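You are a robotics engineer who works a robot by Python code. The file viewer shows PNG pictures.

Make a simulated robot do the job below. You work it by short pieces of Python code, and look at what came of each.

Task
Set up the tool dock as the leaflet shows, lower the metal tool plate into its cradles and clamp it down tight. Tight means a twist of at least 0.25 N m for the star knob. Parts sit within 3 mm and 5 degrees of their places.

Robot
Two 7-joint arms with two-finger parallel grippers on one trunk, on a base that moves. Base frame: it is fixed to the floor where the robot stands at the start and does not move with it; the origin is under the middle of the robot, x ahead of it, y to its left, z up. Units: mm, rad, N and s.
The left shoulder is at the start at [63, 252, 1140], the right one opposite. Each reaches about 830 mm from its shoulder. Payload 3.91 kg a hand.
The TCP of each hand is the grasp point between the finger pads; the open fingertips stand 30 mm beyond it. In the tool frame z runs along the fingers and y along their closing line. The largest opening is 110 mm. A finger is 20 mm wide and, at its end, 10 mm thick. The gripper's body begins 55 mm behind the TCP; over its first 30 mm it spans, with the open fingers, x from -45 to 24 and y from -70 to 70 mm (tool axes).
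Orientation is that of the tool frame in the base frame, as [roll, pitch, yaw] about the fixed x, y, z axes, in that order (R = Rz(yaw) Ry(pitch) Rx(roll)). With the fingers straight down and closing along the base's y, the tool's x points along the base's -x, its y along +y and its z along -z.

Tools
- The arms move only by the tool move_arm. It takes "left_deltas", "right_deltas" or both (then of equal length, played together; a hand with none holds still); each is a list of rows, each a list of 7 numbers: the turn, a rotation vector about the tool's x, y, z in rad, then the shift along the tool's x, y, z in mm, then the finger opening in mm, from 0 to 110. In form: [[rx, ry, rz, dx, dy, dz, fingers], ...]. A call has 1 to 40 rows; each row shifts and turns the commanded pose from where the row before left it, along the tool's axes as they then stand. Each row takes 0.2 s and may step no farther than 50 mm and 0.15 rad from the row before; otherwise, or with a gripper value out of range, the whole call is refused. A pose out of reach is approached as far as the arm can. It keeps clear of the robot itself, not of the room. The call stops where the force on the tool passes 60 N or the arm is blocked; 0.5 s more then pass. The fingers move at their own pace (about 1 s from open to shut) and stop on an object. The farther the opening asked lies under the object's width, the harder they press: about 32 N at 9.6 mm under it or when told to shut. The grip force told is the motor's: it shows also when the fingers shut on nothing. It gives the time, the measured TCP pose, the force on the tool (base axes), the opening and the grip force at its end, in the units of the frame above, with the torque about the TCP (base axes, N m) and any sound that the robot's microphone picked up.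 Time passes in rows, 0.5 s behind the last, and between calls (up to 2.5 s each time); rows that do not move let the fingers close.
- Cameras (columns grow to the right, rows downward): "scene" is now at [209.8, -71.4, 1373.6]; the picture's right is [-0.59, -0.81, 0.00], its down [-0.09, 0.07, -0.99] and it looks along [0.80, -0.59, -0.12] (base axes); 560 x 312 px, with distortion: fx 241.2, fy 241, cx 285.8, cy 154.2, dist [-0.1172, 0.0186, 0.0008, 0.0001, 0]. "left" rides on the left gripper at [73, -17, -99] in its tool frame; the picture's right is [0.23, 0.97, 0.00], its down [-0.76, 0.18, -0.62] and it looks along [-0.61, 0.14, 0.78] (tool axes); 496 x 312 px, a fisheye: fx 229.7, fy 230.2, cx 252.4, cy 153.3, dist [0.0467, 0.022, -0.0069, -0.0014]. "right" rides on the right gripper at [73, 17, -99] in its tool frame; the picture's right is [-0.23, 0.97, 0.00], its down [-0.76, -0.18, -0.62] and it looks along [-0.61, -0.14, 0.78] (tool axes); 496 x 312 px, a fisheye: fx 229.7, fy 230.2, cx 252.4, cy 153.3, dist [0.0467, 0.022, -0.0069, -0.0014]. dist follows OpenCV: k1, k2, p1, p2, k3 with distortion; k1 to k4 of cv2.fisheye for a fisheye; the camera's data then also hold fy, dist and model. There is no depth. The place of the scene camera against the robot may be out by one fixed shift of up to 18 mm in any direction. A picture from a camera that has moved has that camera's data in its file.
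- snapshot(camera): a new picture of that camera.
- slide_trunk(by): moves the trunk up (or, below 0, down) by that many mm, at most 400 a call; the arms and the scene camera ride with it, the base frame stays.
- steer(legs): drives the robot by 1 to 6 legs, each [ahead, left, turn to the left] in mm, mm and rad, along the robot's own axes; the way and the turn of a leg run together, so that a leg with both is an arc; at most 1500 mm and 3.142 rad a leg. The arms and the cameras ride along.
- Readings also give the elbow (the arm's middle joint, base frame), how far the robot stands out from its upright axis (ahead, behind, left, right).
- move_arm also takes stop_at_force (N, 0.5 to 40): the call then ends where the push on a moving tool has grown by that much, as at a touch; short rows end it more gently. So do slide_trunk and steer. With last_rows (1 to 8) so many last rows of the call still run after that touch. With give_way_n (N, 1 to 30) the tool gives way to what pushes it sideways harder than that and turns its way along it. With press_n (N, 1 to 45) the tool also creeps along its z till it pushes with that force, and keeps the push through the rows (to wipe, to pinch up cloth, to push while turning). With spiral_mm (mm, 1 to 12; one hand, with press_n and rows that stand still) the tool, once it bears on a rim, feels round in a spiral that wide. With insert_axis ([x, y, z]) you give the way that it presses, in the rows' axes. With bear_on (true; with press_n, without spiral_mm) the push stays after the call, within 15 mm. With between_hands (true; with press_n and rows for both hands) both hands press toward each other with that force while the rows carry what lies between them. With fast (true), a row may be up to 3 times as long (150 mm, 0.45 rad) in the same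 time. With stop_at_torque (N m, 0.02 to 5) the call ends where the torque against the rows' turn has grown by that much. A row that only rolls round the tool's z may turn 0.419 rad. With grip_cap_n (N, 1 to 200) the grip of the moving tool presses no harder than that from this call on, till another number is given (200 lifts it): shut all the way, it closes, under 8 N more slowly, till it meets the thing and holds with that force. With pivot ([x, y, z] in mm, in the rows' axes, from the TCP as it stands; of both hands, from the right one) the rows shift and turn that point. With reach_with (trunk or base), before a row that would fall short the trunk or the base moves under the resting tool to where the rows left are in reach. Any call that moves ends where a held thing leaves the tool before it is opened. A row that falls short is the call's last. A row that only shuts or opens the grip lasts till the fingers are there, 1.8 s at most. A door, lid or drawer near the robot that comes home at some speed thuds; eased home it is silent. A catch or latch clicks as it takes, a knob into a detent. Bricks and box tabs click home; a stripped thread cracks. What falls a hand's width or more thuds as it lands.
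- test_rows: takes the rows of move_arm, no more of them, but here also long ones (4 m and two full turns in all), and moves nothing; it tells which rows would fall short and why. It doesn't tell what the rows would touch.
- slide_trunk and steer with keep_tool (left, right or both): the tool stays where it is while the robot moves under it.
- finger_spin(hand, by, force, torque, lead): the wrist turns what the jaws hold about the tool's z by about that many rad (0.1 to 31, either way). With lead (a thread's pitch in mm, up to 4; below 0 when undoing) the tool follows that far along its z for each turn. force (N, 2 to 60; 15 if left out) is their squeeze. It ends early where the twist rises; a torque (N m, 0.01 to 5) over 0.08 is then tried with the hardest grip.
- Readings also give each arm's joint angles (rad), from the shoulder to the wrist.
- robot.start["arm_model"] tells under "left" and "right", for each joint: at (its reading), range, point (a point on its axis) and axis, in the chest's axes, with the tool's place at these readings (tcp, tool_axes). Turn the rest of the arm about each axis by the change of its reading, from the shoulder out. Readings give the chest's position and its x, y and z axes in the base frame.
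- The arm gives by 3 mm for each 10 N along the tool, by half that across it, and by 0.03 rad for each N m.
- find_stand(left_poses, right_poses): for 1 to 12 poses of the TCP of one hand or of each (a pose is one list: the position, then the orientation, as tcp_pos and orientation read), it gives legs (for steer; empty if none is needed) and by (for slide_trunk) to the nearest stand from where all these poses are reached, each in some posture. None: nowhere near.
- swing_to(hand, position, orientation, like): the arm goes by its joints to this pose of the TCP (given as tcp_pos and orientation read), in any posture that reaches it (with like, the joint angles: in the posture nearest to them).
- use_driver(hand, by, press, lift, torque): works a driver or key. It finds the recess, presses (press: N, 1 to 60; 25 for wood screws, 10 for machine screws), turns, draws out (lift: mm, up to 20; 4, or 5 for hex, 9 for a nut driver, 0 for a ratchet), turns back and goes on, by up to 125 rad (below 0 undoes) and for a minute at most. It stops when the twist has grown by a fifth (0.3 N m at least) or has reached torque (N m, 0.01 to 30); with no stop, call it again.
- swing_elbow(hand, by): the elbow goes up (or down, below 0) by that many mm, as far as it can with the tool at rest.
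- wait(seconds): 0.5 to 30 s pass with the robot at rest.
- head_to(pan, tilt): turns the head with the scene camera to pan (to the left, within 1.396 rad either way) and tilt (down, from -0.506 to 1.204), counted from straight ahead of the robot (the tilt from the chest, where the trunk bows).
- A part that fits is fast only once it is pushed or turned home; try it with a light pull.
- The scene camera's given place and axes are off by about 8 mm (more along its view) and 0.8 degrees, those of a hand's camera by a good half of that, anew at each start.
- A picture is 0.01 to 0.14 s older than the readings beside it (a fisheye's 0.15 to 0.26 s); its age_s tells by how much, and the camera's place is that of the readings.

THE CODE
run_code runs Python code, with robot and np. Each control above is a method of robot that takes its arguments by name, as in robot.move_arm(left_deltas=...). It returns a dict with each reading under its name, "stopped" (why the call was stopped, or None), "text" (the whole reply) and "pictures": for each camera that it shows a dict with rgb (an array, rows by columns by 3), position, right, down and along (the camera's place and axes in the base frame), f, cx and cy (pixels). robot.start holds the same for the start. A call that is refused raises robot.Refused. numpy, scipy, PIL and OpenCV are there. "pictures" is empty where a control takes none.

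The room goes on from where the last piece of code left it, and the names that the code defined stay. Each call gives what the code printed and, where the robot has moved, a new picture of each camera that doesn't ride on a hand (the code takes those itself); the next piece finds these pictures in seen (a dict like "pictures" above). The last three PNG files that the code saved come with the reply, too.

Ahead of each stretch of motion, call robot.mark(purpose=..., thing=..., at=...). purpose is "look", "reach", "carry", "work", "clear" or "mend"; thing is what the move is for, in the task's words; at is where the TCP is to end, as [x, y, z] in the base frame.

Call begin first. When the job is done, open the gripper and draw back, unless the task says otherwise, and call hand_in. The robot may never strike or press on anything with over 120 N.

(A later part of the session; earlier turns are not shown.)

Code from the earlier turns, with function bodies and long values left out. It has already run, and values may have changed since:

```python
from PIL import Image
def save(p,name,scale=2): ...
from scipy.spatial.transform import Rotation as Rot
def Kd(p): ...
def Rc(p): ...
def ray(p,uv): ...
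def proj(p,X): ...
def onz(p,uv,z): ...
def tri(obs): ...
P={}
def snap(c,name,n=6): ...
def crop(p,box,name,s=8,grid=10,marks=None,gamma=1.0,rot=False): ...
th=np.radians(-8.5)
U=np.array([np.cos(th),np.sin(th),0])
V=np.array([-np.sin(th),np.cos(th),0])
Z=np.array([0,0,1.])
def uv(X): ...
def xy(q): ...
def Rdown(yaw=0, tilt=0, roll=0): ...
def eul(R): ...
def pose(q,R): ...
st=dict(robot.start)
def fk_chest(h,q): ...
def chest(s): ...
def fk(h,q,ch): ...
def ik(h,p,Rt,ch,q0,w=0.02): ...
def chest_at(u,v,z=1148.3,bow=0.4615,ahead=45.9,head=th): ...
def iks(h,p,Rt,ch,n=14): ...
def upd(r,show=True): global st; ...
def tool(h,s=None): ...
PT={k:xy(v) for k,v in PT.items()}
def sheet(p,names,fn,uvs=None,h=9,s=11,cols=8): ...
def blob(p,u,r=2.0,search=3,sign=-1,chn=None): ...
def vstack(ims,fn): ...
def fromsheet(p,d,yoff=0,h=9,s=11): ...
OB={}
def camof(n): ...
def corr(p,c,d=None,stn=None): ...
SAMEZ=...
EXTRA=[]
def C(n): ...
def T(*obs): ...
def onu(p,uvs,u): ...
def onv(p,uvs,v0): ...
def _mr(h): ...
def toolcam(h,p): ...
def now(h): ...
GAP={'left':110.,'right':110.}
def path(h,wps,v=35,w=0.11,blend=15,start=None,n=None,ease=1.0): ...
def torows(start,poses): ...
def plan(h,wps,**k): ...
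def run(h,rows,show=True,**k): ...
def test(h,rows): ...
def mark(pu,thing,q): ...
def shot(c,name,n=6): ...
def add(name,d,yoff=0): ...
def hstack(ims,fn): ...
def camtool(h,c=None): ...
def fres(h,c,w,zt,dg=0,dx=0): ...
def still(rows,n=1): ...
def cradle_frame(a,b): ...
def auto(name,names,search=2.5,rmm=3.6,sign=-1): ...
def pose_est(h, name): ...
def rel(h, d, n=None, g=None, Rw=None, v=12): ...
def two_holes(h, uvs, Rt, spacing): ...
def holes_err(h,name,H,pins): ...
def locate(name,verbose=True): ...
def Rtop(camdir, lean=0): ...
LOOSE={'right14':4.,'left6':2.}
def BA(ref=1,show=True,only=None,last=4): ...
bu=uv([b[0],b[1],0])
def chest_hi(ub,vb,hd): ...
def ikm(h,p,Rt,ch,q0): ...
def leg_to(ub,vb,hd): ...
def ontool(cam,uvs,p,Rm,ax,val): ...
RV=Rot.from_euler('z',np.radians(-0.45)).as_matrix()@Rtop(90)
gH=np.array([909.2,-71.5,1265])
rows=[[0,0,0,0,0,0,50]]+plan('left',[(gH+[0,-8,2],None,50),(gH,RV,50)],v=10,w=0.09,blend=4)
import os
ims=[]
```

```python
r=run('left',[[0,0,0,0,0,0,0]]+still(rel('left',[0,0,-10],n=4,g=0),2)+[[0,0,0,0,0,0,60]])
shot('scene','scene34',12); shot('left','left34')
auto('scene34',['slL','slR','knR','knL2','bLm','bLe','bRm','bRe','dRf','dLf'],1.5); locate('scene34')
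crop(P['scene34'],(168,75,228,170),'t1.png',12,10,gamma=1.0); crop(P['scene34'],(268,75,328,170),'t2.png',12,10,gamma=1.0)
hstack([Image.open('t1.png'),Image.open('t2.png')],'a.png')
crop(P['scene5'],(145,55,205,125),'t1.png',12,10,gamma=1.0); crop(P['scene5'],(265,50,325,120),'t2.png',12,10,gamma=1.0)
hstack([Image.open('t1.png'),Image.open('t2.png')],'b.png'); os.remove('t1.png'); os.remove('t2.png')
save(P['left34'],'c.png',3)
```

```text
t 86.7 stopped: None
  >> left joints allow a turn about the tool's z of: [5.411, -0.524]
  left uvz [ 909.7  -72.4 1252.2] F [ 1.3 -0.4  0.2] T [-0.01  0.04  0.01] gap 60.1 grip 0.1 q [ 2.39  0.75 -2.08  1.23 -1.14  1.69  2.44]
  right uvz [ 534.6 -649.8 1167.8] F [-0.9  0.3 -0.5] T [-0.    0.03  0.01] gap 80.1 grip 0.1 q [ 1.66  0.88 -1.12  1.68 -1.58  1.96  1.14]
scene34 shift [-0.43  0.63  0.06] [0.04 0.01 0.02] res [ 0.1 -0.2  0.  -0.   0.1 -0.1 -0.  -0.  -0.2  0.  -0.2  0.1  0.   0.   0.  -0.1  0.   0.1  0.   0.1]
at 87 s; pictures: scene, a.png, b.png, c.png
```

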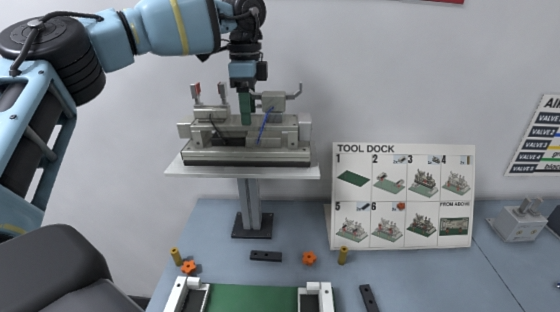

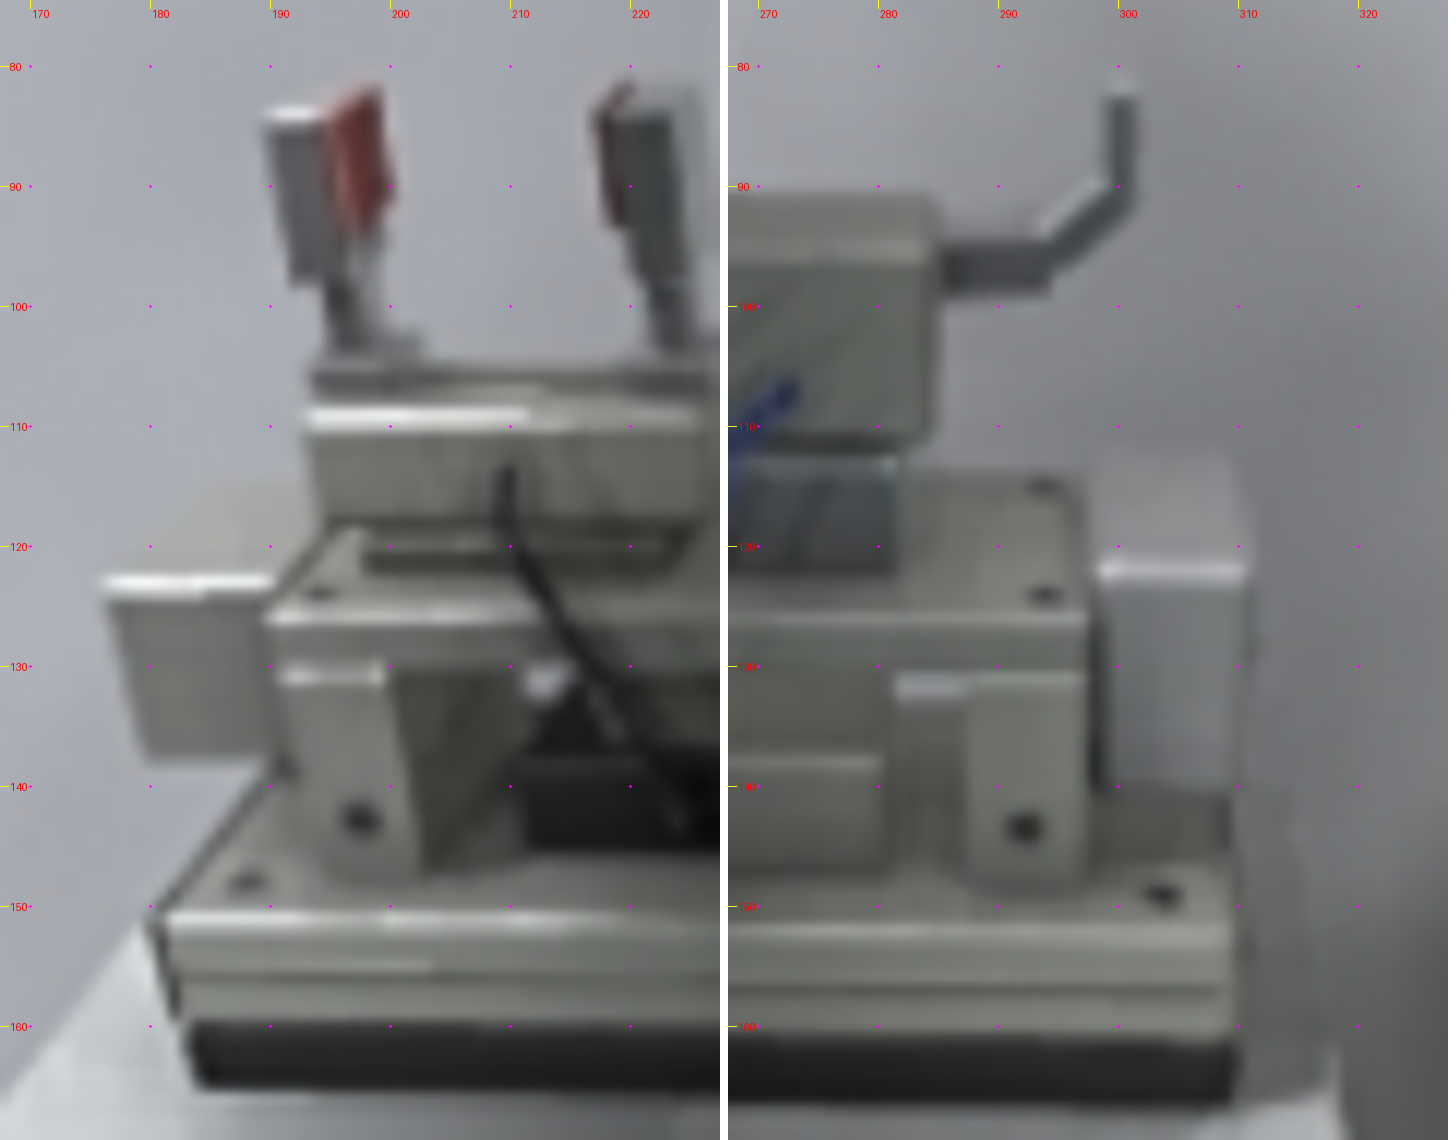

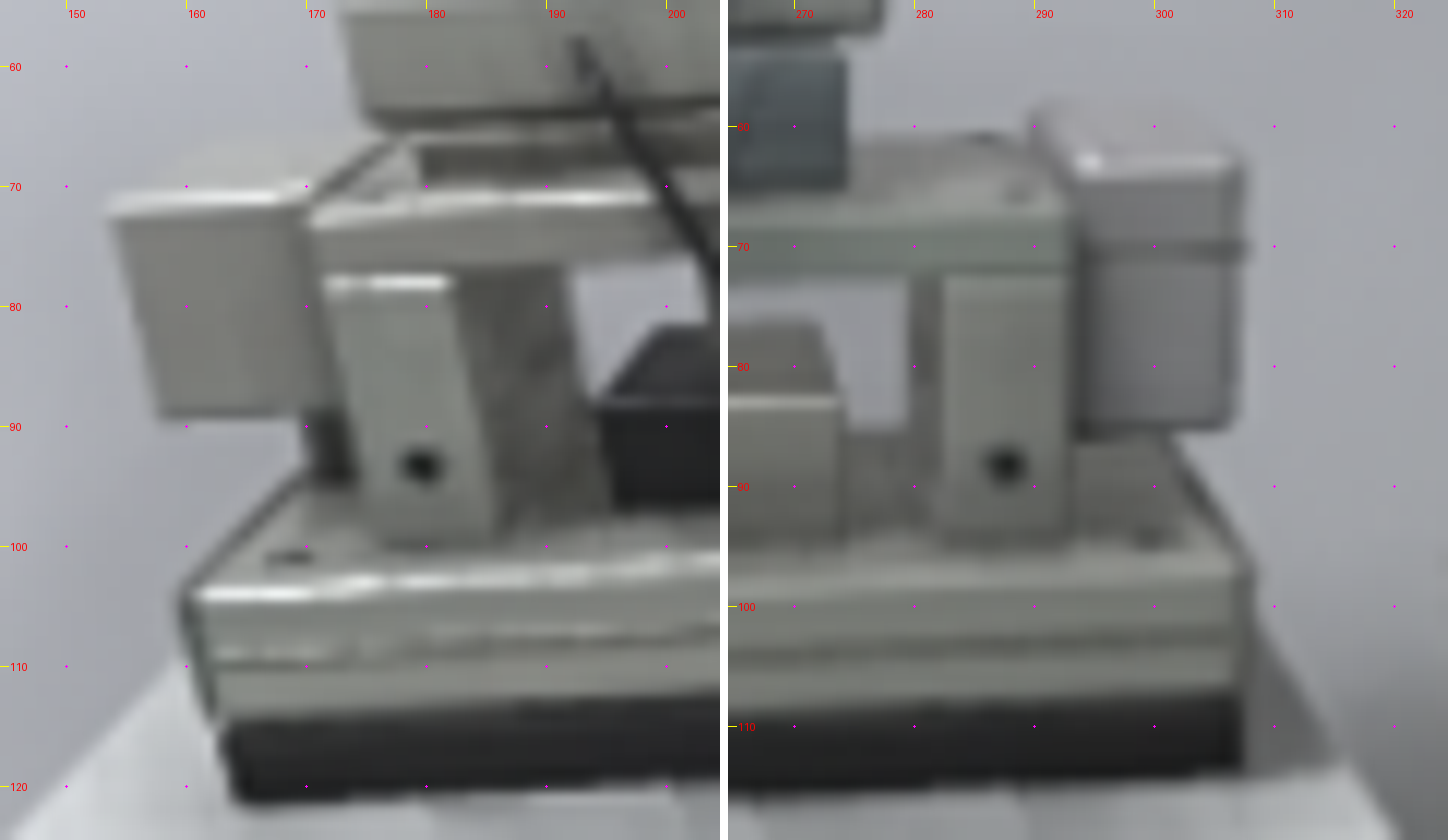

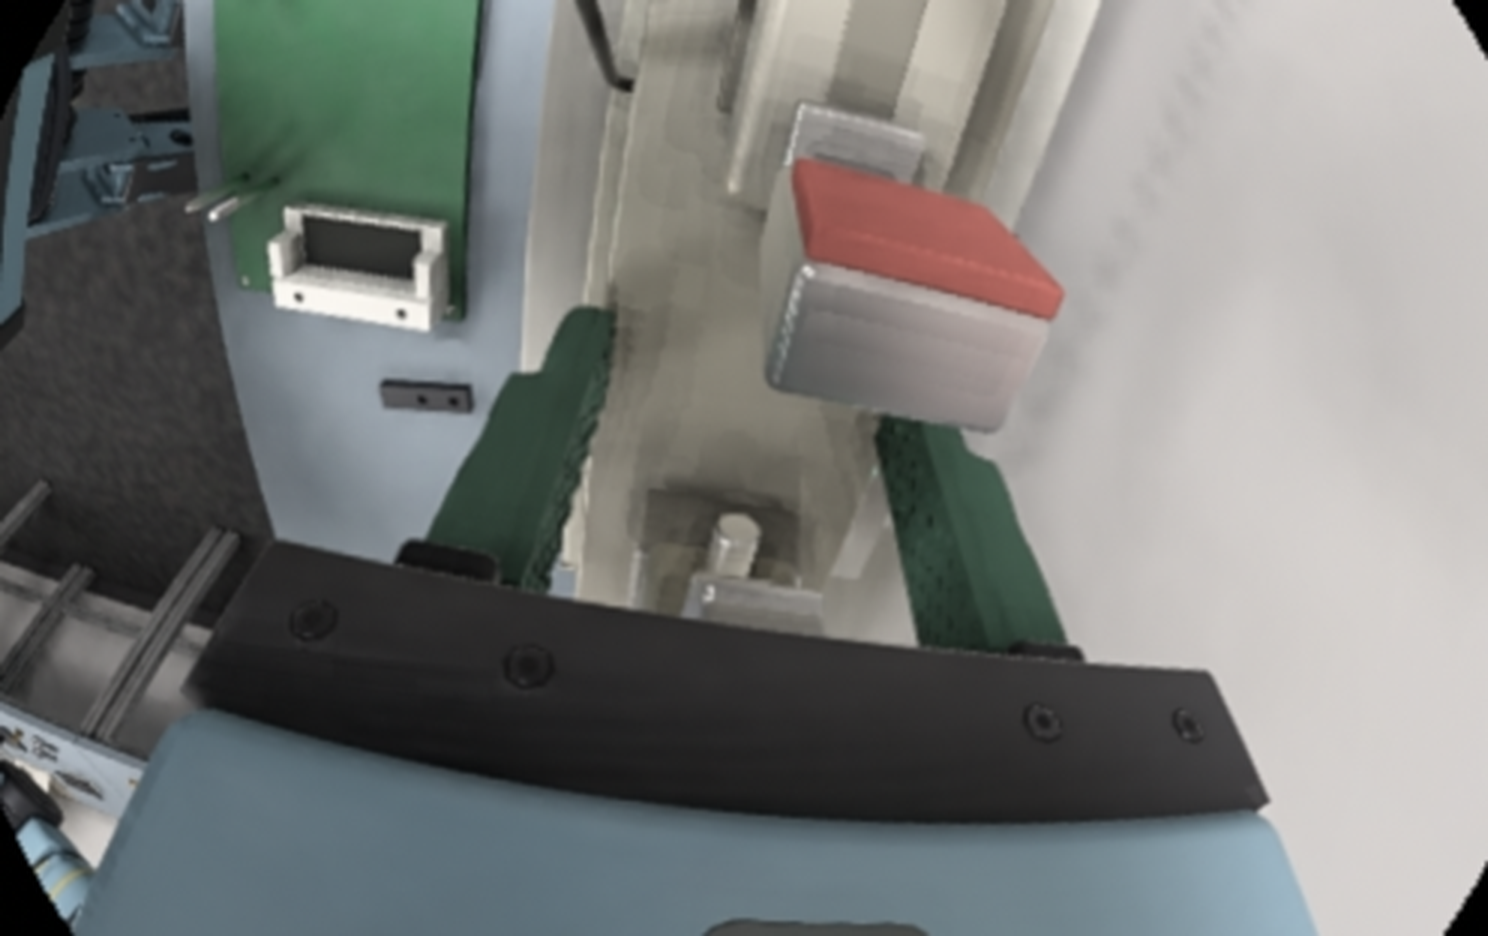

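```python
a='scene34'
print('L top outer front',T((a,(175.7,123.3)),('scene5',(153.2,71.8)),('right5',(488.3,187))))
print('L bot outer front',T((a,(179.5,138)),('scene5',(157.6,89.5)),('right5',(481.5,178.5))))
print('R top outer front',T((a,(311.2,122.3)),('scene5',(307.8,63.3)),('left21',(249.5,167.3))))
print('R top inner front',T((a,(297.7,122.2)),('scene5',(293,63.5)),('left21',(253,152))))
print('R bot outer front',T((a,(310.2,140.8)),('scene5',(306.7,85.3))))
s34=C(a)
print('L back',uv(onz(s34,[(186,114.3),(175.7,123.3)],1218)),'R back',uv(onz(s34,[(298,112.5),(309.5,112.5),(311.2,122.3)],1224)))
print('outer finger',T((a,(189.3,84.3)),('scene5',(168.8,23.7))),'outer horn',T((a,(301.6,82.7)),('scene5',(295.3,18.6))))
def Rend(side,beta,yaw=-0.45):
    # side=+1: hand at the left end, camera inward, leaning outward by beta
    return Rot.from_euler('z',np.radians(yaw)).as_matrix()@Rot.from_rotvec(-U*side*np.radians(beta)).as_matrix()@Rtop(-90*side)
print(uv(Rend(1,10).T),uv(Rend(-1,14).T))
for ub,vb,hd in [(330,-130,0),(350,-130,0),(310,-130,0),(320,-160,-8),(330,-65,0)]:
    ch=chest_hi(ub,vb,hd); print(ub,vb,hd)
    for h,q,tp,Rt in [('left',[2.4,0.5,-2.1,1,-1.1,1.7,-0.7],[909,76,1212],Rend(1,10)),('left',[2.4,0.5,-2.1,1,-1.1,1.7,-0.7],[900,95,1275],Rend(1,10)),('right',[2.4,0.5,-2.1,1,-1.1,1.7,-0.7],[909,-207,1218],Rend(-1,14)),('right',[2.4,0.5,-2.1,1,-1.1,1.7,-0.7],[900,-225,1280],Rend(-1,14))]:
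        q,e,er=ikm(h,xy(tp),Rt,ch,np.array(q)); a_=uv(fk(h,q,ch)[2]); print('   ',h,tp,q,round(e,1),round(er,3),a_[3].round(),np.linalg.norm(a_[5]-a_[1]).round())
```

```text
L top outer front (array([ 887.2,   91.5, 1218.3]), [array([0.1, 0.7]), array([0.3, 0.3]), array([0.5, 0.6])])
L bot outer front (array([ 886.5,   90.9, 1183.4]), [array([-0.3, -0.3]), array([ 0.1, -0.1]), array([-0.2, -0.3])])
R top outer front (array([ 880.1, -214.7, 1224.3]), [array([0.2, 0.5]), array([-0.2, -0.5]), array([ 0.1, -0. ])])
R top inner front (array([ 878.9, -185.2, 1225. ]), [array([0.1, 0.5]), array([ 0.1, -0.7]), array([ 0.2, -0.5])])
R bot outer front (array([ 885.5, -215.3, 1177. ]), [array([0.2, 0.1]), array([-0.3, -0.1])])
L back [[ 946.69   90.31 1218.  ]
 [ 891.67   93.77 1218.  ]] R back [[ 941.54 -187.24 1224.  ]
 [ 942.17 -214.76 1224.  ]
 [ 883.57 -214.45 1224.  ]]
outer finger (array([ 904.4,   49.2, 1303.9]), [array([0., 0.]), array([-0., -0.])]) outer horn (array([ 902.4, -192. , 1305.7]), [array([0.1, 0. ]), array([-0.1, -0. ])])
[[-0.01 -0.98  0.17]
 [-1.    0.01 -0.  ]
 [-0.   -0.17 -0.98]] [[ 0.01  0.97  0.24]
 [ 1.   -0.01  0.  ]
 [ 0.    0.24 -0.97]]
330 -130 0
    left [909, 76, 1212] [ 2.17  0.45 -1.95  1.04 -0.99  1.53 -1.05] 0.0 0.0 [ 631.  240. 1372.] 585.0
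    left [900, 95, 1275] [ 2.27  0.44 -1.95  0.96 -0.95  1.66 -1.09] 0.0 0.0 [ 619.  239. 1398.] 596.0
    right [909, -207, 1218] [ 2.14  0.21 -1.88  0.93 -0.94  1.48 -0.89] 0.0 0.0 [ 653. -423. 1370.] 599.0
    right [900, -225, 1280] [ 2.22  0.21 -1.86  0.87 -0.9   1.6  -0.92] 0.0 0.0 [ 640. -425. 1397.] 606.0
350 -130 0
    left [909, 76, 1212] [ 2.21  0.51 -1.96  1.18 -1.    1.5  -0.98] 0.0 0.0 [ 640.  259. 1377.] 566.0
    left [900, 95, 1275] [ 2.29  0.51 -1.93  1.1  -0.96  1.64 -1.02] 0.0 0.0 [ 628.  260. 1401.] 577.0
    right [909, -207, 1218] [ 2.17  0.27 -1.88  1.08 -0.94  1.44 -0.82] 0.0 0.0 [ 666. -443. 1378.] 580.0
    right [900, -225, 1280] [ 2.26  0.28 -1.86  1.02 -0.89  1.56 -0.85] 0.0 0.0 [ 653. -446. 1405.] 588.0
310 -130 0
    left [909, 76, 1212] [ 2.14  0.37 -1.95  0.88 -0.99  1.57 -1.12] 0.0 0.0 [ 623.  218. 1364.] 604.0
    left [900, 95, 1275] [ 2.27  0.34 -2.08  0.78 -0.84  1.66 -1.2 ] 0.0 0.0 [ 609.  209. 1401.] 614.0
    right [909, -207, 1218] [ 2.1   0.13 -1.88  0.74 -0.93  1.53 -0.98] 0.0 0.0 [ 639. -397. 1360.] 618.0
    right [900, -225, 1280] [ 2.19  0.13 -1.87  0.67 -0.9   1.65 -1.01] 0.0 0.0 [ 628. -396. 1387.] 625.0
320 -160 -8
    left [909, 76, 1212] [ 2.26  0.71 -2.02  1.21 -1.03  1.53 -1.02] 0.0 0.0 [ 635.  248. 1372.] 561.0
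    left [900, 95, 1275] [ 2.36  0.7  -2.03  1.12 -0.98  1.66 -1.07] 0.0 0.0 [ 623.  246. 1398.] 574.0
    right [909, -207, 1218] [ 2.01 -0.28 -1.68  0.21 -1.1   1.68 -1.16] 3.1 0.014 [ 613. -333. 1329.] 643.0
    right [900, -225, 1280] [ 2.12 -0.25 -1.81  0.2  -0.93  1.75 -1.17] 5.8 0.027 [ 606. -342. 1361.] 643.0
330 -65 0
    left [909, 76, 1212] [ 2.16  0.32 -1.93  1.   -0.98  1.51 -0.96] 0.0 0.0 [ 644.  265. 1373.] 590.0
    left [900, 95, 1275] [ 2.25  0.33 -1.91  0.93 -0.94  1.64 -1.  ] 0.0 0.0 [ 632.  267. 1399.] 599.0
    right [909, -207, 1218] [ 2.16  0.35 -1.9   1.02 -0.95  1.49 -0.96] 0.0 0.0 [ 642. -406. 1372.] 589.0
    right [900, -225, 1280] [ 2.24  0.35 -1.88  0.94 -0.91  1.62 -0.99] 0.0 0.0 [ 630. -406. 1397.] 598.0
at 87 s; pictures: none, as the robot has not moved
```

```python
def Rz_(deg): return Rot.from_euler('z',np.radians(deg)).as_matrix()
def hand_pose(side,c,phi,rad,beta,zt):
    # c: plate's middle (u,v) and bottom z; phi: turn of the hand line; rad, zt: fingertip place
    Rm=Rz_(phi)@Rend(side,beta,0); tip=xy(c)+Rz_(phi)@(V*side*rad)+Z*zt
    return tip-27*Rm[:,2],Rm
def chain(h,poses,ch,q):
    out=[]
    for p,Rm in poses:
        q,e,er=ikm(h,p,Rm,ch,q); a_=uv(fk(h,q,ch)[2]); out.append((q,e,er,a_[3],np.linalg.norm(a_[5]-a_[1])))
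    return out
for ub,vb,hd in [(190,-84,0),(200,-124,0),(190,-84,-10)]:
    ch=chest_hi(ub,vb,hd); print(ub,vb,hd)
    S_=[([590,-84,990],0),([590,-84,990],-45),([590,-84,990],-90),([590,-84,871],-90)]
    for h,side,rad,beta in [('left',1,136,12),('right',-1,134,16)]:
        for (c,ph),o in zip(S_,chain(h,[hand_pose(side,c,ph,rad,beta,64) for c,ph in S_],ch,np.array([2.2,0.6,-1.9,1.6,-1.1,1.5,-0.9]))): print('  ',h,c,ph,o[0],round(o[1],1),round(o[2],3),o[3].round(),o[4].round())
l20=C('left20')
for z in [450,500,550]: print('knee',z,uv(onz(l20,[(136,54),(148,55)],z))-bu)
print('foot',uv(onz(l20,[(177,35),(145,33)],20))-bu)
print('camera low corner',onu(C('scene28'),[(201.5,59)],890),onu(C('scene28'),[(201.5,59)],905),uv(C('left28')['position']))
```

```text
190 -84 0
   left [590, -84, 990] 0 [ 2.1   0.72 -1.96  2.02 -1.3   1.13 -0.38] 0.0 0.0 [ 458.  368. 1335.] 393.0
   left [590, -84, 990] -45 [ 1.92  0.41 -1.81  1.39 -1.16  1.41 -1.44] 0.0 0.0 [ 516.  275. 1301.] 529.0
   left [590, -84, 990] -90 [ 1.84 -0.08 -1.77  0.71 -1.2   1.66 -2.36] 0.0 0.0 [ 532.  110. 1277.] 621.0
   left [590, -84, 871] -90 [ 1.57 -0.12 -1.6   0.6  -1.52  1.58 -2.42] 0.0 0.0 [ 525.   97. 1194.] 629.0
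   right [590, -84, 990] 0 [ 2.08  0.76 -1.95  2.02 -1.29  1.08 -0.42] 0.0 0.0 [ 452. -546. 1327.] 391.0
   right [590, -84, 990] -45 [ 2.13  0.66 -1.92  2.45 -1.69  1.12  1.02] 0.0 0.0 [ 466. -517. 1349.] 275.0
   right [590, -84, 990] -90 [ 2.17  0.11 -1.82  2.3  -1.61  1.3   2.17] 0.0 0.0 [ 510. -345. 1382.] 317.0
   right [590, -84, 871] -90 [ 1.91  0.02 -2.07  2.24 -1.98  1.26  2.31] 0.0 0.0 [ 534. -316. 1294.] 334.0
200 -124 0
   left [590, -84, 990] 0 [ 2.12  0.85 -1.98  2.07 -1.31  1.16 -0.45] 0.0 0.0 [ 441.  360. 1328.] 378.0
   left [590, -84, 990] -45 [ 1.94  0.53 -1.83  1.49 -1.17  1.4  -1.46] 0.0 0.0 [ 511.  270. 1304.] 512.0
   left [590, -84, 990] -90 [ 1.87  0.08 -1.79  0.95 -1.19  1.62 -2.3 ] 0.0 0.0 [ 546.  126. 1287.] 597.0
   left [590, -84, 871] -90 [ 1.68  0.04 -1.86  0.88 -1.27  1.46 -2.35] 0.0 0.0 [ 546.  114. 1222.] 605.0
   right [590, -84, 990] 0 [ 2.08  0.66 -1.93  2.03 -1.31  1.05 -0.3 ] 0.0 0.0 [ 481. -558. 1333.] 389.0
   right [590, -84, 990] -45 [ 2.2   0.48 -1.95  2.41 -1.67  1.04  1.16] 0.0 0.0 [ 494. -505. 1377.] 285.0
   right [590, -84, 990] -90 [ 2.26 -0.04 -1.85  2.2  -1.53  1.2   2.2 ] 0.0 0.0 [ 504. -333. 1409.] 345.0
   right [590, -84, 871] -90 [ 1.79 -0.05 -1.96  2.14 -1.97  1.39  2.28] 0.0 0.0 [ 545. -330. 1255.] 360.0
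190 -84 -10
   left [590, -84, 990] 0 [ 2.15  0.97 -2.    2.18 -1.37  1.17 -0.26] 0.0 0.0 [ 487.  383. 1322.] 349.0
   left [590, -84, 990] -45 [ 1.97  0.68 -1.85  1.62 -1.19  1.37 -1.31] 0.0 0.0 [ 547.  298. 1304.] 486.0
   left [590, -84, 990] -90 [ 1.88  0.24 -1.79  1.09 -1.19  1.59 -2.16] 0.0 0.0 [ 579.  156. 1289.] 579.0
   left [590, -84, 871] -90 [ 1.69  0.21 -1.86  1.02 -1.28  1.42 -2.2 ] 0.0 0.0 [ 580.  145. 1227.] 588.0
   right [590, -84, 990] 0 [ 2.04  0.53 -1.9   1.85 -1.22  1.09 -0.55] 0.0 0.0 [ 421. -528. 1329.] 434.0
   right [590, -84, 990] -45 [ 2.16  0.47 -1.94  2.31 -1.61  1.01  0.87] 0.0 0.0 [ 419. -509. 1367.] 315.0
   right [590, -84, 990] -90 [ 2.24 -0.01 -1.84  2.2  -1.57  1.18  2.02] 0.0 0.0 [ 456. -353. 1402.] 345.0
   right [590, -84, 871] -90 [ 1.84 -0.05 -1.99  2.14 -1.98  1.29  2.12] 0.0 0.0 [ 493. -348. 1272.] 360.0
knee 450 [[ 44.71 153.39 450.  ]
 [ 96.97 155.05 450.  ]]
knee 500 [[ 68.65 169.41 500.  ]
 [117.88 170.98 500.  ]]
knee 550 [[ 92.59 185.43 550.  ]
 [138.79 186.9  550.  ]]
foot [[  85.84  157.02   20.  ]
 [-106.09  147.02   20.  ]]
camera low corner [[ 890.      7.9  1358.38]] [[ 905.     13.27 1356.05]] [ 892.32    3.71 1356.95]
at 87 s; pictures: none, as the robot has not moved
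```

```python
def to_here(p,Rm,ub,vb,hd=0):
    b=st['robot x, y, heading']; Q=Rot.from_euler('z',b[2]-(th+np.radians(hd))).as_matrix()
    return np.array([b[0],b[1],0])+Q@(p-xy([ub,vb,0])),Q@Rm
def both_rows(LP,RP_,starts=None):
    return dict(left_deltas=torows(starts[0] if starts else now('left'),LP),right_deltas=torows(starts[1] if starts else now('right'),RP_))
def emu(ub,vb,uc,vc=-84):
    LP=[];RP_=[]
    def put(c,ph,l=(136,12,64),r=(134,16,64),g=60):
        LP.append(to_here(*hand_pose(1,c,ph,*l),ub,vb)+(g,)); RP_.append(to_here(*hand_pose(-1,c,ph,*r),ub,vb)+(g,))
    p,Rm=to_here(xy([640,150,1250]),Rtop(0),ub,vb); LP.append((p,Rm,60)); p,Rm=to_here(xy([640,-330,1200]),Rtop(30),ub,vb); RP_.append((p,Rm,60))
    for c,ph in [([uc,vc,1130],0),([uc,vc,985],0),([uc,vc,985],-30),([uc,vc,985],-60),([uc,vc,985],-90),([uc,vc,871],-90)]: put(c,ph)
    put([uc,vc,871],-90,(160,4,135),(160,4,135),90)
    for ph in [-45,0,45,90]: put([uc,vc,871],ph,(160,4,135),(160,4,135),90)
    for c,ph in [([uc,vc,871],90),([uc,vc,985],90),([uc,vc,985],45),([636,vc,985],0),([636,vc,888],0)]: put(c,ph,(134,16,64),(136,12,64))
    print(ub,uc,robot.test_rows(**both_rows(LP,RP_))['text'])
emu(205,-84,590); emu(220,-84,590); emu(190,-84,590)
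```

```text
205 590 every row is in reach
220 590 left hand would fall short: row 15 (row 15: joint 4 at its end (1 is at the shoulder); short by 35.0 mm and 0.262 rad; another posture of the arm reaches the last pose; with reach_with the robot looks for a place from which the rows are in reach)
right hand would fall short: row 5, 6 (row 5: joint 4 at its end (1 is at the shoulder); short by 35.0 mm and 0.262 rad; another posture of the arm reaches the last pose; with reach_with the robot looks for a place from which the rows are in reach)
190 590 every row is in reach
at 87 s; pictures: scene
```

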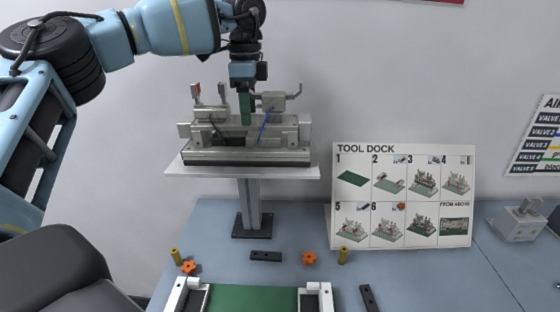

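```python
mark('mend','metal tool plate',[909,77,1213])
rows=plan('left',[([909,-71,1300],None,75),([895,-60,1362],Rtop(70),90)],v=32)
test('left',rows); r=run('left',rows,False)
lg=leg_to(328,-128,0); print(lg)
r=upd(robot.steer(legs=[lg])); b=r['robot x, y, heading']; print(uv([b[0],b[1],0]),np.degrees(b[2]-th))
CUR=3
r=upd(robot.head_to(pan=0.08,tilt=0.55),False); print(r['head pan, tilt'])
shot('scene','scene35'); save(P['scene35'],'a.png',3)
```

```text
7 rows: every row is in reach
[45.54532471438762, 37.14786236012971, 0.495647013580482]
t 90.7 stopped: None
  left uvz [ 823.5  257.9 1362.9] F [-0.4 -0.1  0.5] T [ 0.01 -0.02  0.01] gap 89.2 grip 0.0 q [ 2.49  0.66 -1.99  1.   -1.13  1.94  2.02]
  right uvz [ 795.6 -434.  1167.3] F [0.5 0.5 0.4] T [ 0.02  0.   -0.01] gap 80.1 grip 0.0 q [ 1.66  0.88 -1.12  1.68 -1.58  1.96  1.14]
[ 323.4  -129.52    0.  ] 0.5931824271946396
[0.082, 0.55]
at 92 s; pictures: scene, a.png
```

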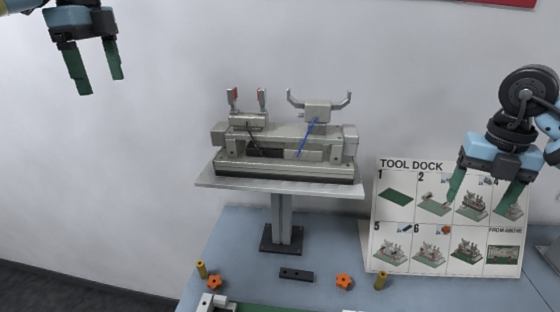

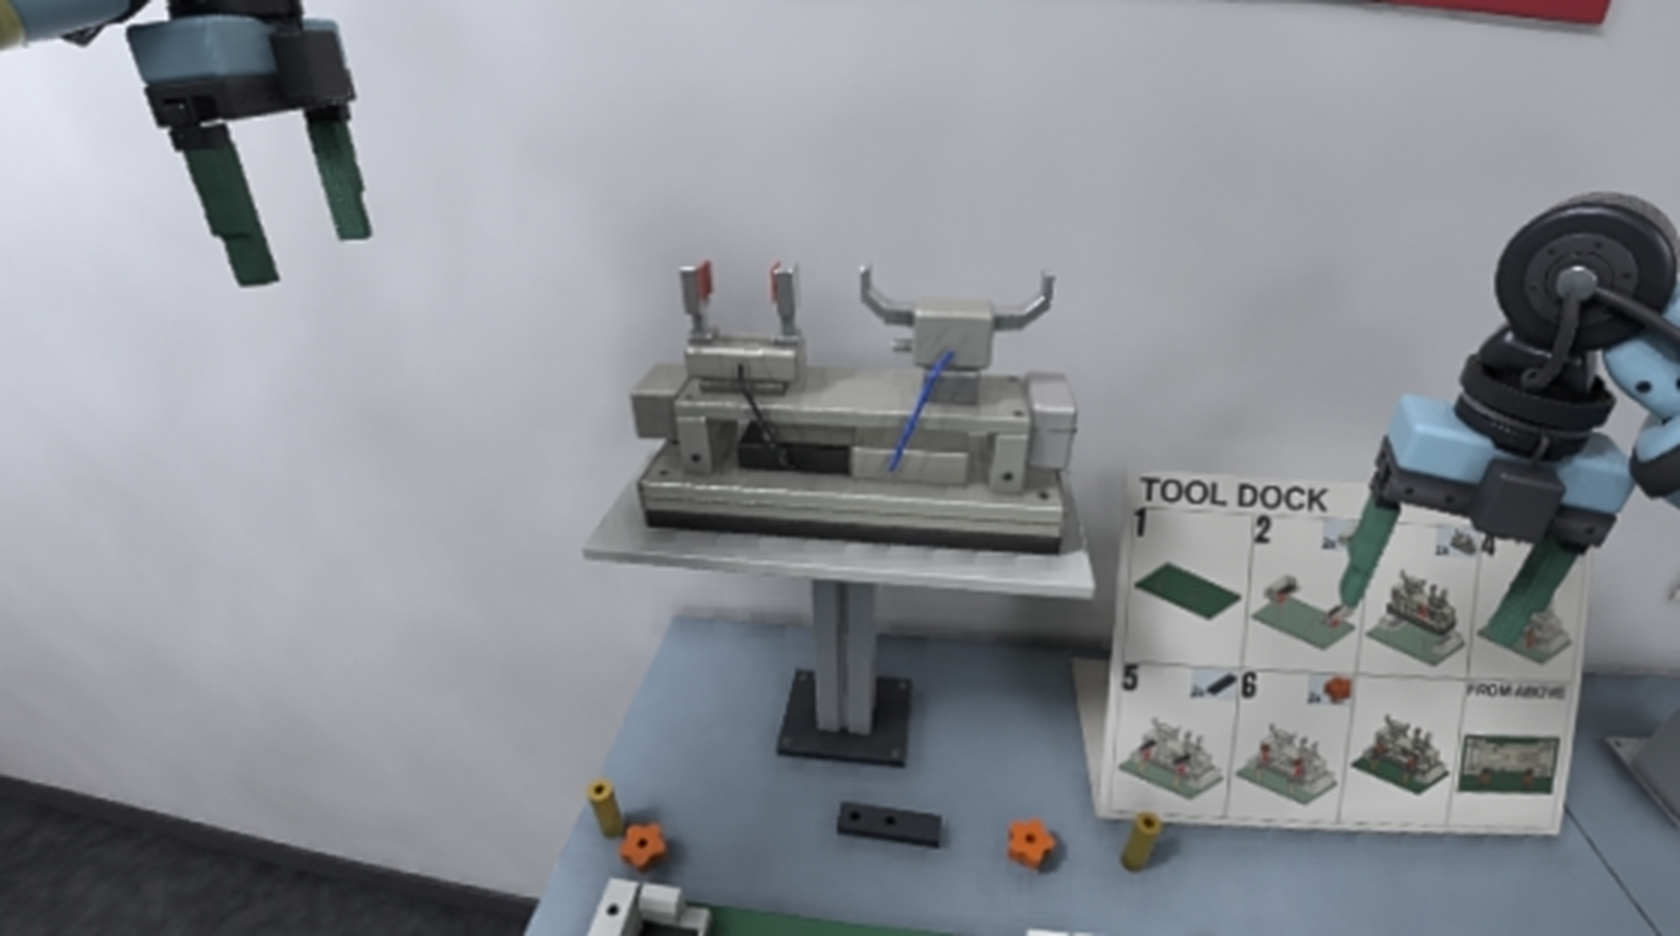

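```python
auto('scene35',['slL','slR','knR','knL2','bLm','bLe','dLf'],2.5); LOOSE['scene35']=2
PT['bsR']=xy([872.3,-199.2,1161.8]); PT['bsL']=xy([877,71.0,1161.3])
BA(only=[],last=1)
s35=C('scene35')
for n in ['bsR','bsL']:
    u_=blob(P['scene35'],proj(s35,PT[n]),1.4,2.5); print(n,uv(onz(s35,u_,1161.6)))
cP=np.array([909.5,-64.5,1122.5])
gL=hand_pose(1,cP,-0.45,136.5,12,63.5); gR=hand_pose(-1,cP,-0.45,134,16,64)
print(uv(gL[0]),uv(gR[0]))
def pre(g,d): return uv(g[0]-d*g[1][:,2])
def plan2(wl,wr,**k):
    nl=len(path('left',wl,**k)[1]); nr=len(path('right',wr,**k)[1]); n=max(nl,nr)
    return plan('left',wl,n=n,**k),plan('right',wr,n=n,**k)
def run2(rl,rr,show=True,**k):
    r=robot.move_arm(left_deltas=rl,right_deltas=rr,**k); GAP['left']=rl[-1][6]; GAP['right']=rr[-1][6]; return upd(r,show)
def test2(rl,rr):
    t=robot.test_rows(left_deltas=rl,right_deltas=rr)['text']; print(len(rl),'rows:',t); return t.startswith('every row')
rl,rr=plan2([([860,210,1325],Rtop(0),88),([895,150,1290],gL[1],88),(pre(gL,45),gL[1],88)],[([850,-340,1240],Rtop(50),92),([895,-280,1275],gR[1],92),(pre(gR,48),gR[1],92)],v=30,w=0.135)
mark('reach','metal tool plate',uv(gL[0]))
if test2(rl,rr):
    r=run2(still(rl),still(rr))
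    shot('left','left36'); shot('right','right36'); shot('scene','scene36')
    crop(P['left36'],(90,0,420,235),'a.png',4,10,gamma=1.3); crop(P['right36'],(80,0,410,235),'b.png',4,10,gamma=1.3); crop(P['scene36'],(160,20,410,210),'c.png',6,10,gamma=0.8)
```

```text
left [ 1.18 -1.21 -2.92] [ 0.39 -0.03  0.29]
right [ 2.52 -5.99  3.33] [-0.17  0.17 -0.01]
scene [ 3.5  10.87 -6.86] [ 0.48 -0.8  -0.46]
{0: (array([0.34, 0.52]), np.float64(-0.04)), 2: (array([0.3 , 0.18]), np.float64(0.01)), 3: (array([-0.28,  0.92]), np.float64(0.02)), 1: (array([0., 0.]), np.float64(0.0))} finger [ 9.47 26.85  0.49]
scene35 rms 0.08 [-0.15  0.31  0.06] [ 0.05 -0.03 -0.01] []
bsR [ 874.94 -200.12 1161.6 ]
bsL [ 875.59   69.89 1161.6 ]
[ 910.62   77.61 1212.41] [ 908.39 -205.94 1212.45]
29 rows: every row is in reach
t 98.1 stopped: None
  >> left joints allow a turn about the tool's z of: [1.92, -4.189]
  >> right joints allow a turn about the tool's z of: [4.014, -2.094]
  left uvz [ 910.8   86.7 1257.8] F [0.7 0.1 0. ] T [-0.    0.02 -0.01] gap 88.3 grip 0.1 q [ 2.08  0.39 -1.6   0.84 -1.21  1.76 -1.08]
  right uvz [ 907.4 -217.  1257.5] F [ 0.4  0.4 -1.2] T [-0.01 -0.01 -0.01] gap 92.0 grip 0.1 q [ 2.01  0.23 -1.42  0.85 -1.29  1.72 -0.85]
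at 98 s; pictures: scene, a.png, b.png, c.png
```

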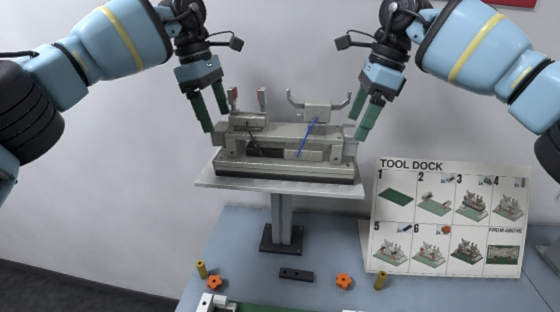

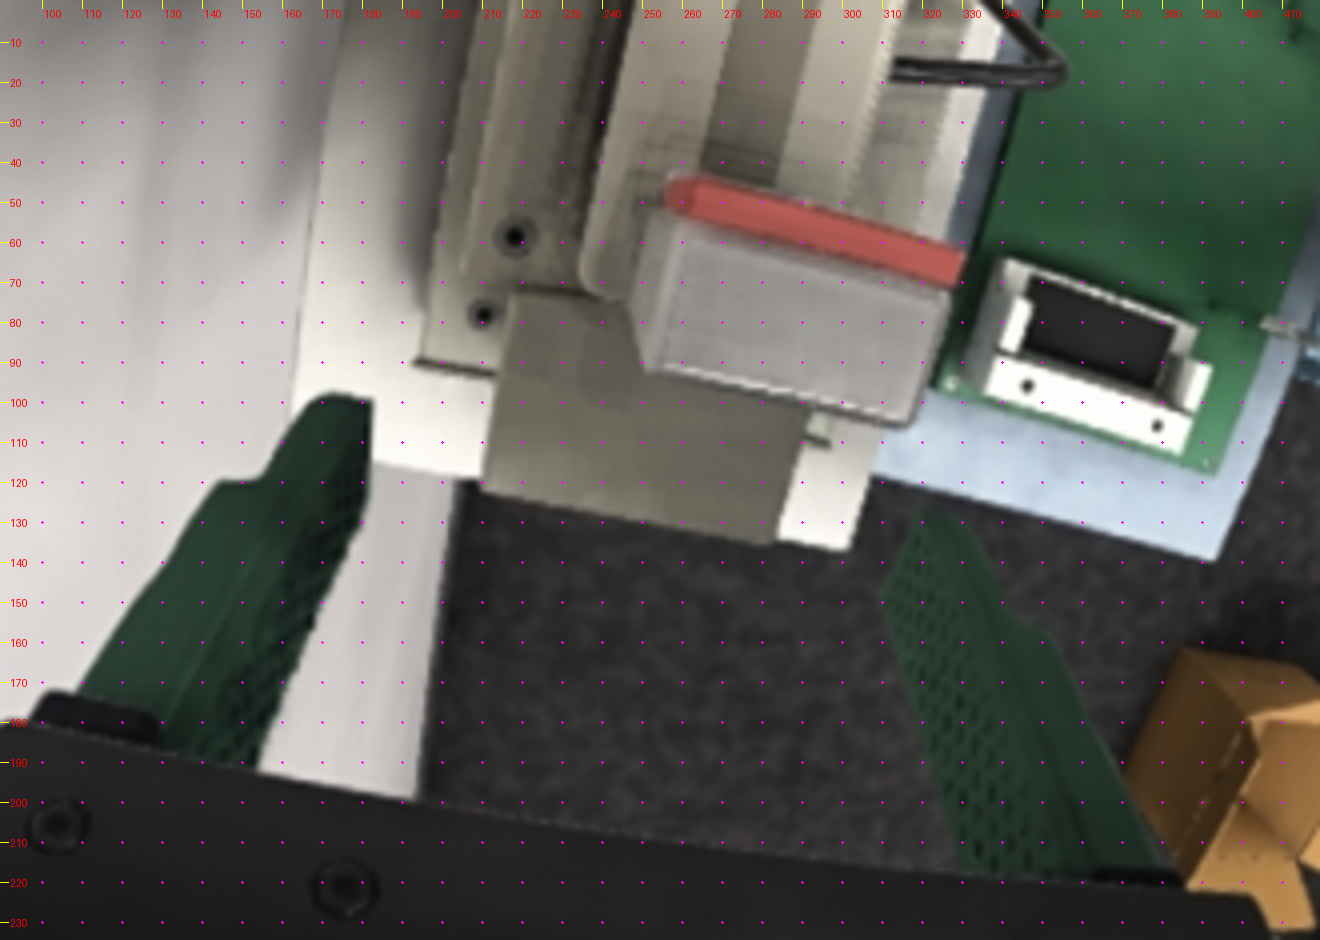

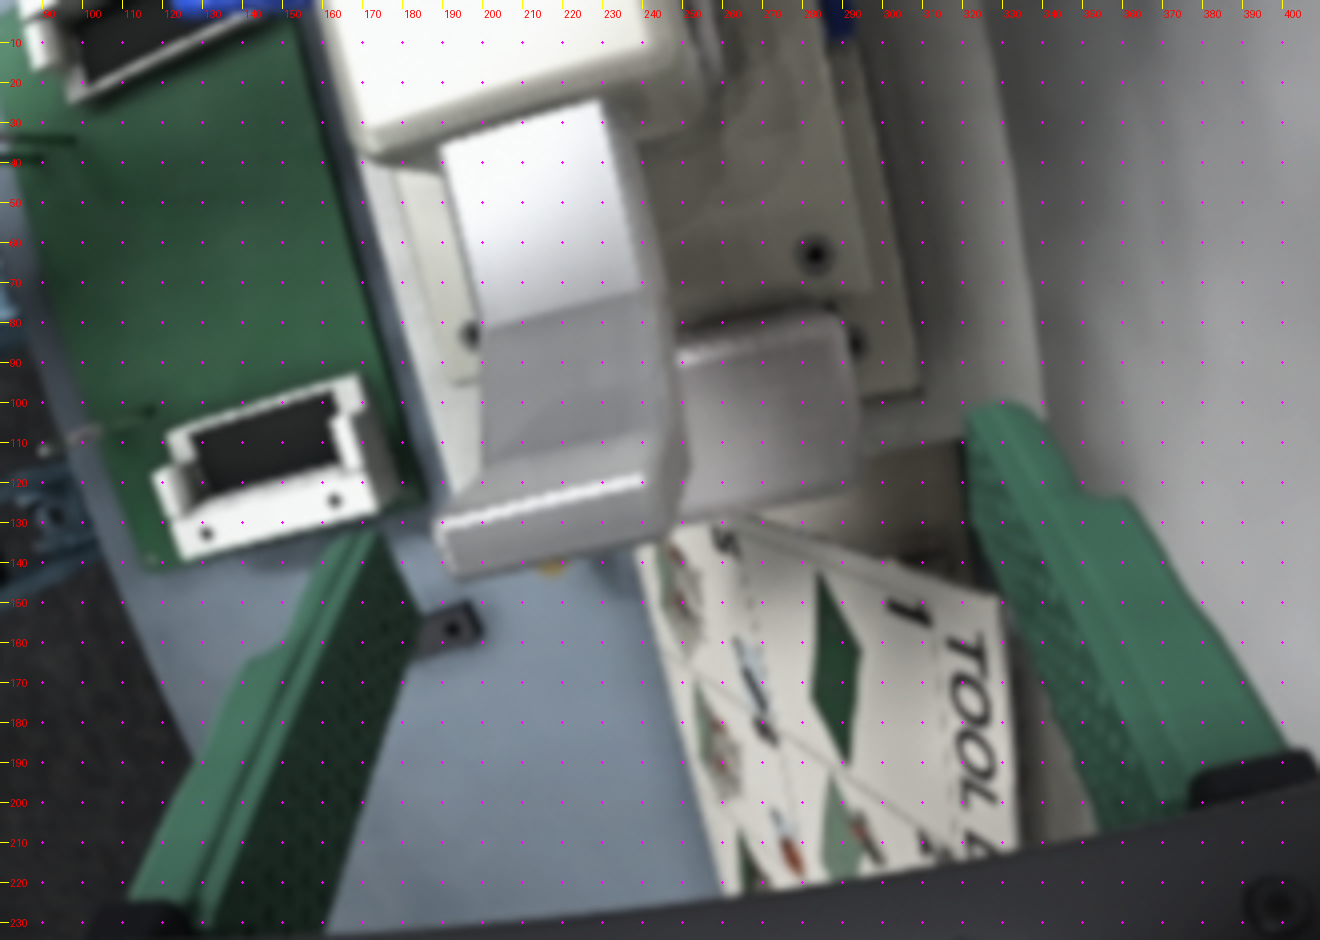

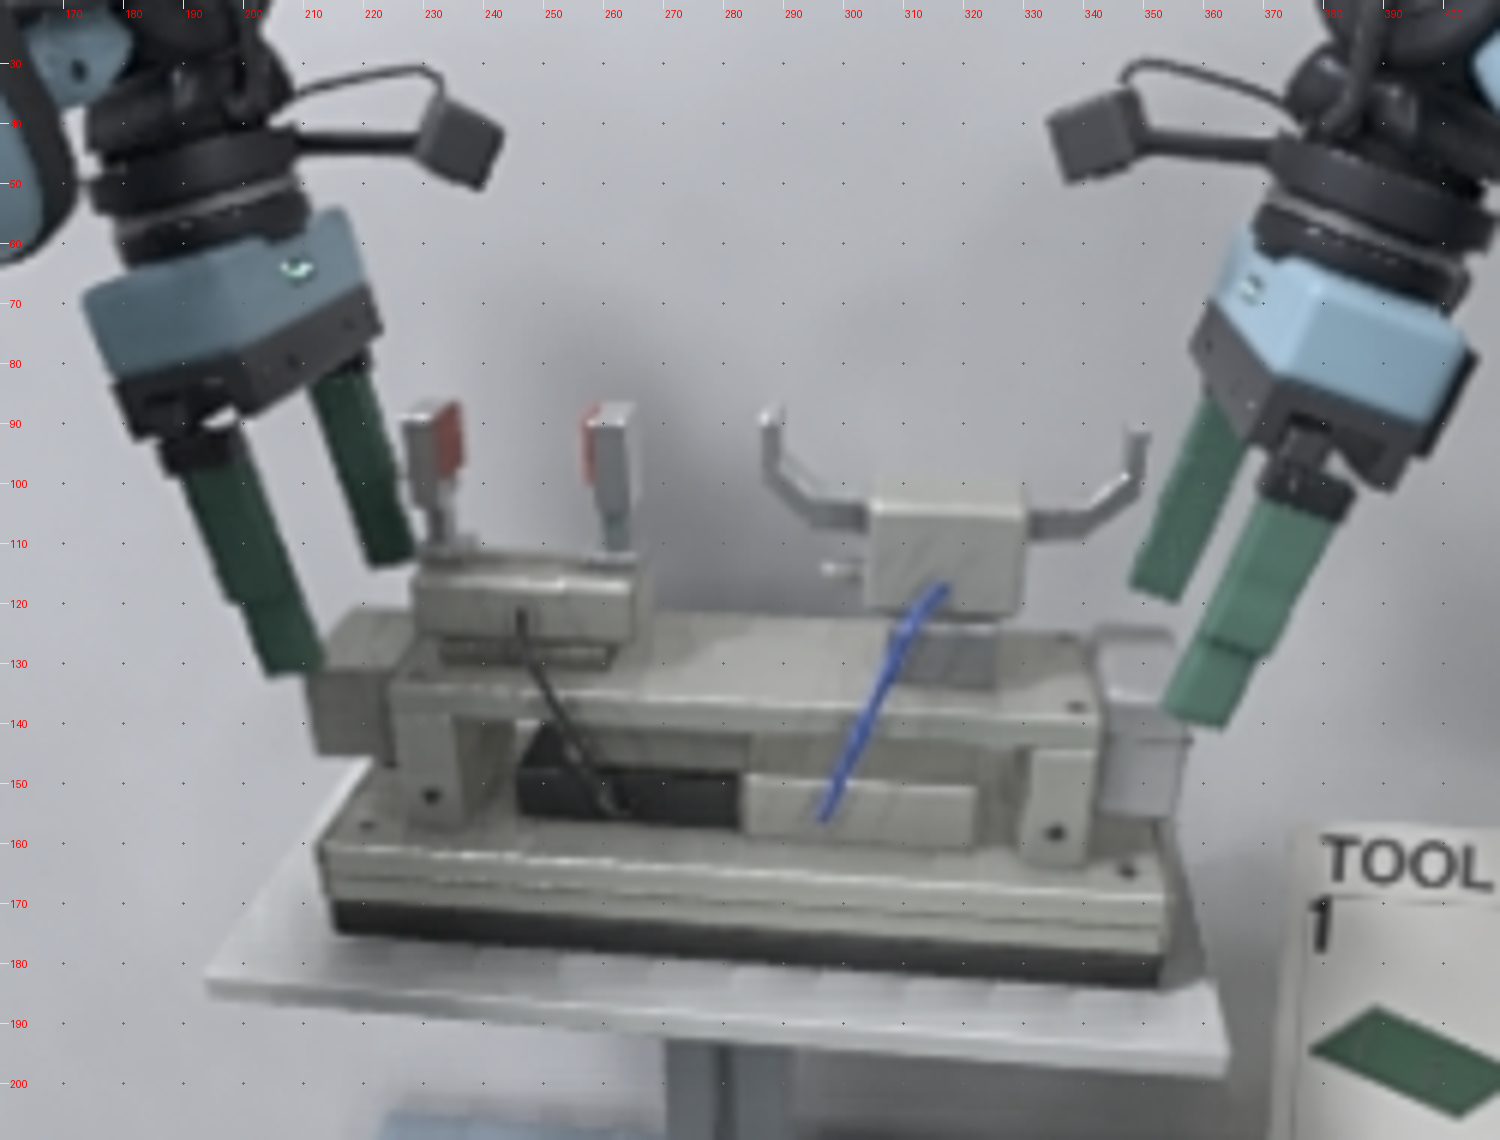

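```python
PT.update({'gFR':xy([881,-176.5,1219.5]),'gBR':xy([936,-177,1219.5]),'gFL':xy([883,47,1219.5]),'gBL':xy([938,47,1219.5]),'bbL':xy([946,70,1161.6]),'bbR':xy([944,-200,1161.6])})
SAMEZ+= [['gFR','gBR','gFL','gBL'],['bsR','bsL','bbL','bbR']]
def B(n,u,r=1.6,s=1.0): return blob(P[n],u,r,s)
OB['left36']={'gBL':B('left36',(218.3,58.5),2.2),'bbL':B('left36',(210.5,78)),'dLf':B('left36',(346.3,95.8)),'dLn':B('left36',(378.7,105.8))}
OB['right36']={'gBR':B('right36',(283.2,63),2.2),'bbR':np.array([292.7,85.6]),'bsR':np.array([197.8,83.2]),'dRn':B('right36',(131,132.8)),'dRf':B('right36',(163.2,124.5)),'bRe':B('right36',(192.7,156.6))}
auto('scene36',['slL','slR','knR','knL2','bLm','bLe','dLf'],2.5)
OB['scene36'].update({'gFR':B('scene36',(338.9,137.2),1.3),'gBR':np.array([337.3,126]),'bsR':B('scene36',(347.4,164.7),1.3),'bsL':B('scene36',(220.6,157.1),1.3),'gFL':np.array([228.2,131.7])})
OB['scene34'].update({'gFR':B('scene34',(293.8,124),1.3),'gBR':np.array([293.7,115]),'bsR':B('scene34',(303.7,149),1.3),'bsL':B('scene34',(188.2,147.9),1.3),'gFL':np.array([194,123.8])})
EXTRA.append(lambda cal,pt:np.r_[(pt['gFL']-pt['gFR']-pt['gBL']+pt['gBR'])/0.2,(pt['bsL']-pt['bsR']-pt['bbL']+pt['bbR'])/0.2,((pt['gFL']+pt['gFR']+pt['gBL']+pt['gBR']-pt['bsL']-pt['bsR']-pt['bbL']-pt['bbR'])[:2])/4/0.3])
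PL=['gFR','gBR','gFL','gBL','bsR','bbR','bsL','bbL']
BA(only=PL)
l36=C('left36'); r36=C('right36'); zg=PT['gFR'][2]; zb_=PT['bsR'][2]
print('L block',uv(onz(l36,[(217,72),(209.5,122),(282.5,135.3),(291.5,102)],zg-1.2)))
print('L base corners',uv(onz(l36,[(193,89.5),(297,110.5)],zb_)))
print('R block back',uv(onz(r36,[(288.5,78),(294,122),(249,129)],zg+5)))
print('R base corners',uv(onz(r36,[(309.5,97),(191,95.5)],zb_)))
pl,Rl=pose_est('left','left36'); pr,Rr=pose_est('right','right36'); print(uv(pl),uv(pr),np.degrees(uv(Rot.from_matrix(Rl@gL[1].T).as_rotvec())),np.degrees(uv(Rot.from_matrix(Rr@gR[1].T).as_rotvec())))
print('box on floor',uv(onz(l36,[(385,162),(370,188),(418,170)],250)))
```

```text
left [ 1.14 -1.41 -3.08] [ 0.3  -0.03  0.34]
right [ 2.41 -6.01  3.53] [-0.21  0.22 -0.05]
scene [ 2.66 11.49 -7.07] [ 0.56 -0.77 -0.51]
{0: (array([0.35, 0.11]), np.float64(-0.02)), 2: (array([-0.15,  0.73]), np.float64(-0.0)), 3: (array([-0.17,  2.1 ]), np.float64(-0.17)), 1: (array([0., 0.]), np.float64(0.0))} finger [ 9.47 26.78  0.46]
scene35 rms 0.08 [-0.05  0.85 -0.03] [ 0.04 -0.04  0.13] []
left36 rms 0.70 [-0.17  0.53  0.81] [ 0.21  0.07 -0.2 ] [('dLf', array([0.1, 1.3])), ('dLn', array([-0. ,  1.4]))]
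right36 rms 5.90 [ 0.3  -1.62 -0.81] [-0.09 -0.03  0.12] [('bsR', array([ 0.9, 20.4]))]
scene36 rms 0.49 [-0.16  1.06 -0.32] [ 0.04 -0.04  0.09] [('gBR', array([ 0.2, -2.2]))]
bsR [ 860.5 -196.4 1169.8] [0.8 0.7 0.9]
bsL [ 863.    65.8 1169.7] [1.  0.7 0.9]
gFR [ 869.7 -175.  1225.1] [1.  0.7 0.9]
gBR [ 937.2 -177.2 1224.9] [0.9 0.7 1. ]
gFL [ 871.8   43.9 1225.2] [1.1 0.7 0.9]
gBL [ 939.2   41.7 1225. ] [0.9 0.8 1. ]
bbL [ 947.4   63.3 1169.7] [0.9 0.8 0.9]
bbR [ 944.9 -199.1 1169.8] [0.9 0.8 0.9]
L block [[ 938.67   50.12 1223.95]
 [ 938.42   84.   1223.95]
 [ 887.13   84.29 1223.95]
 [ 887.25   59.88 1223.95]]
L base corners [[ 961.09   75.95 1169.77]
 [ 864.9    77.27 1169.77]]
R block back [[ 938.08 -186.36 1230.15]
 [ 936.37 -213.73 1230.15]
 [ 907.78 -212.37 1230.15]]
R base corners [[ 957.61 -212.02 1169.77]
 [ 855.61 -187.45 1169.77]]
[ 911.8    84.6  1256.98] [ 907.2  -218.99 1258.52] [ 0.13  0.32 -0.2 ] [-0.15 -0.09 -0.26]
box on floor [[-102.41  479.82  250.  ]
 [ -84.11  685.28  250.  ]
 [-434.92  490.22  250.  ]]
at 98 s; pictures: none, as the robot has not moved
```

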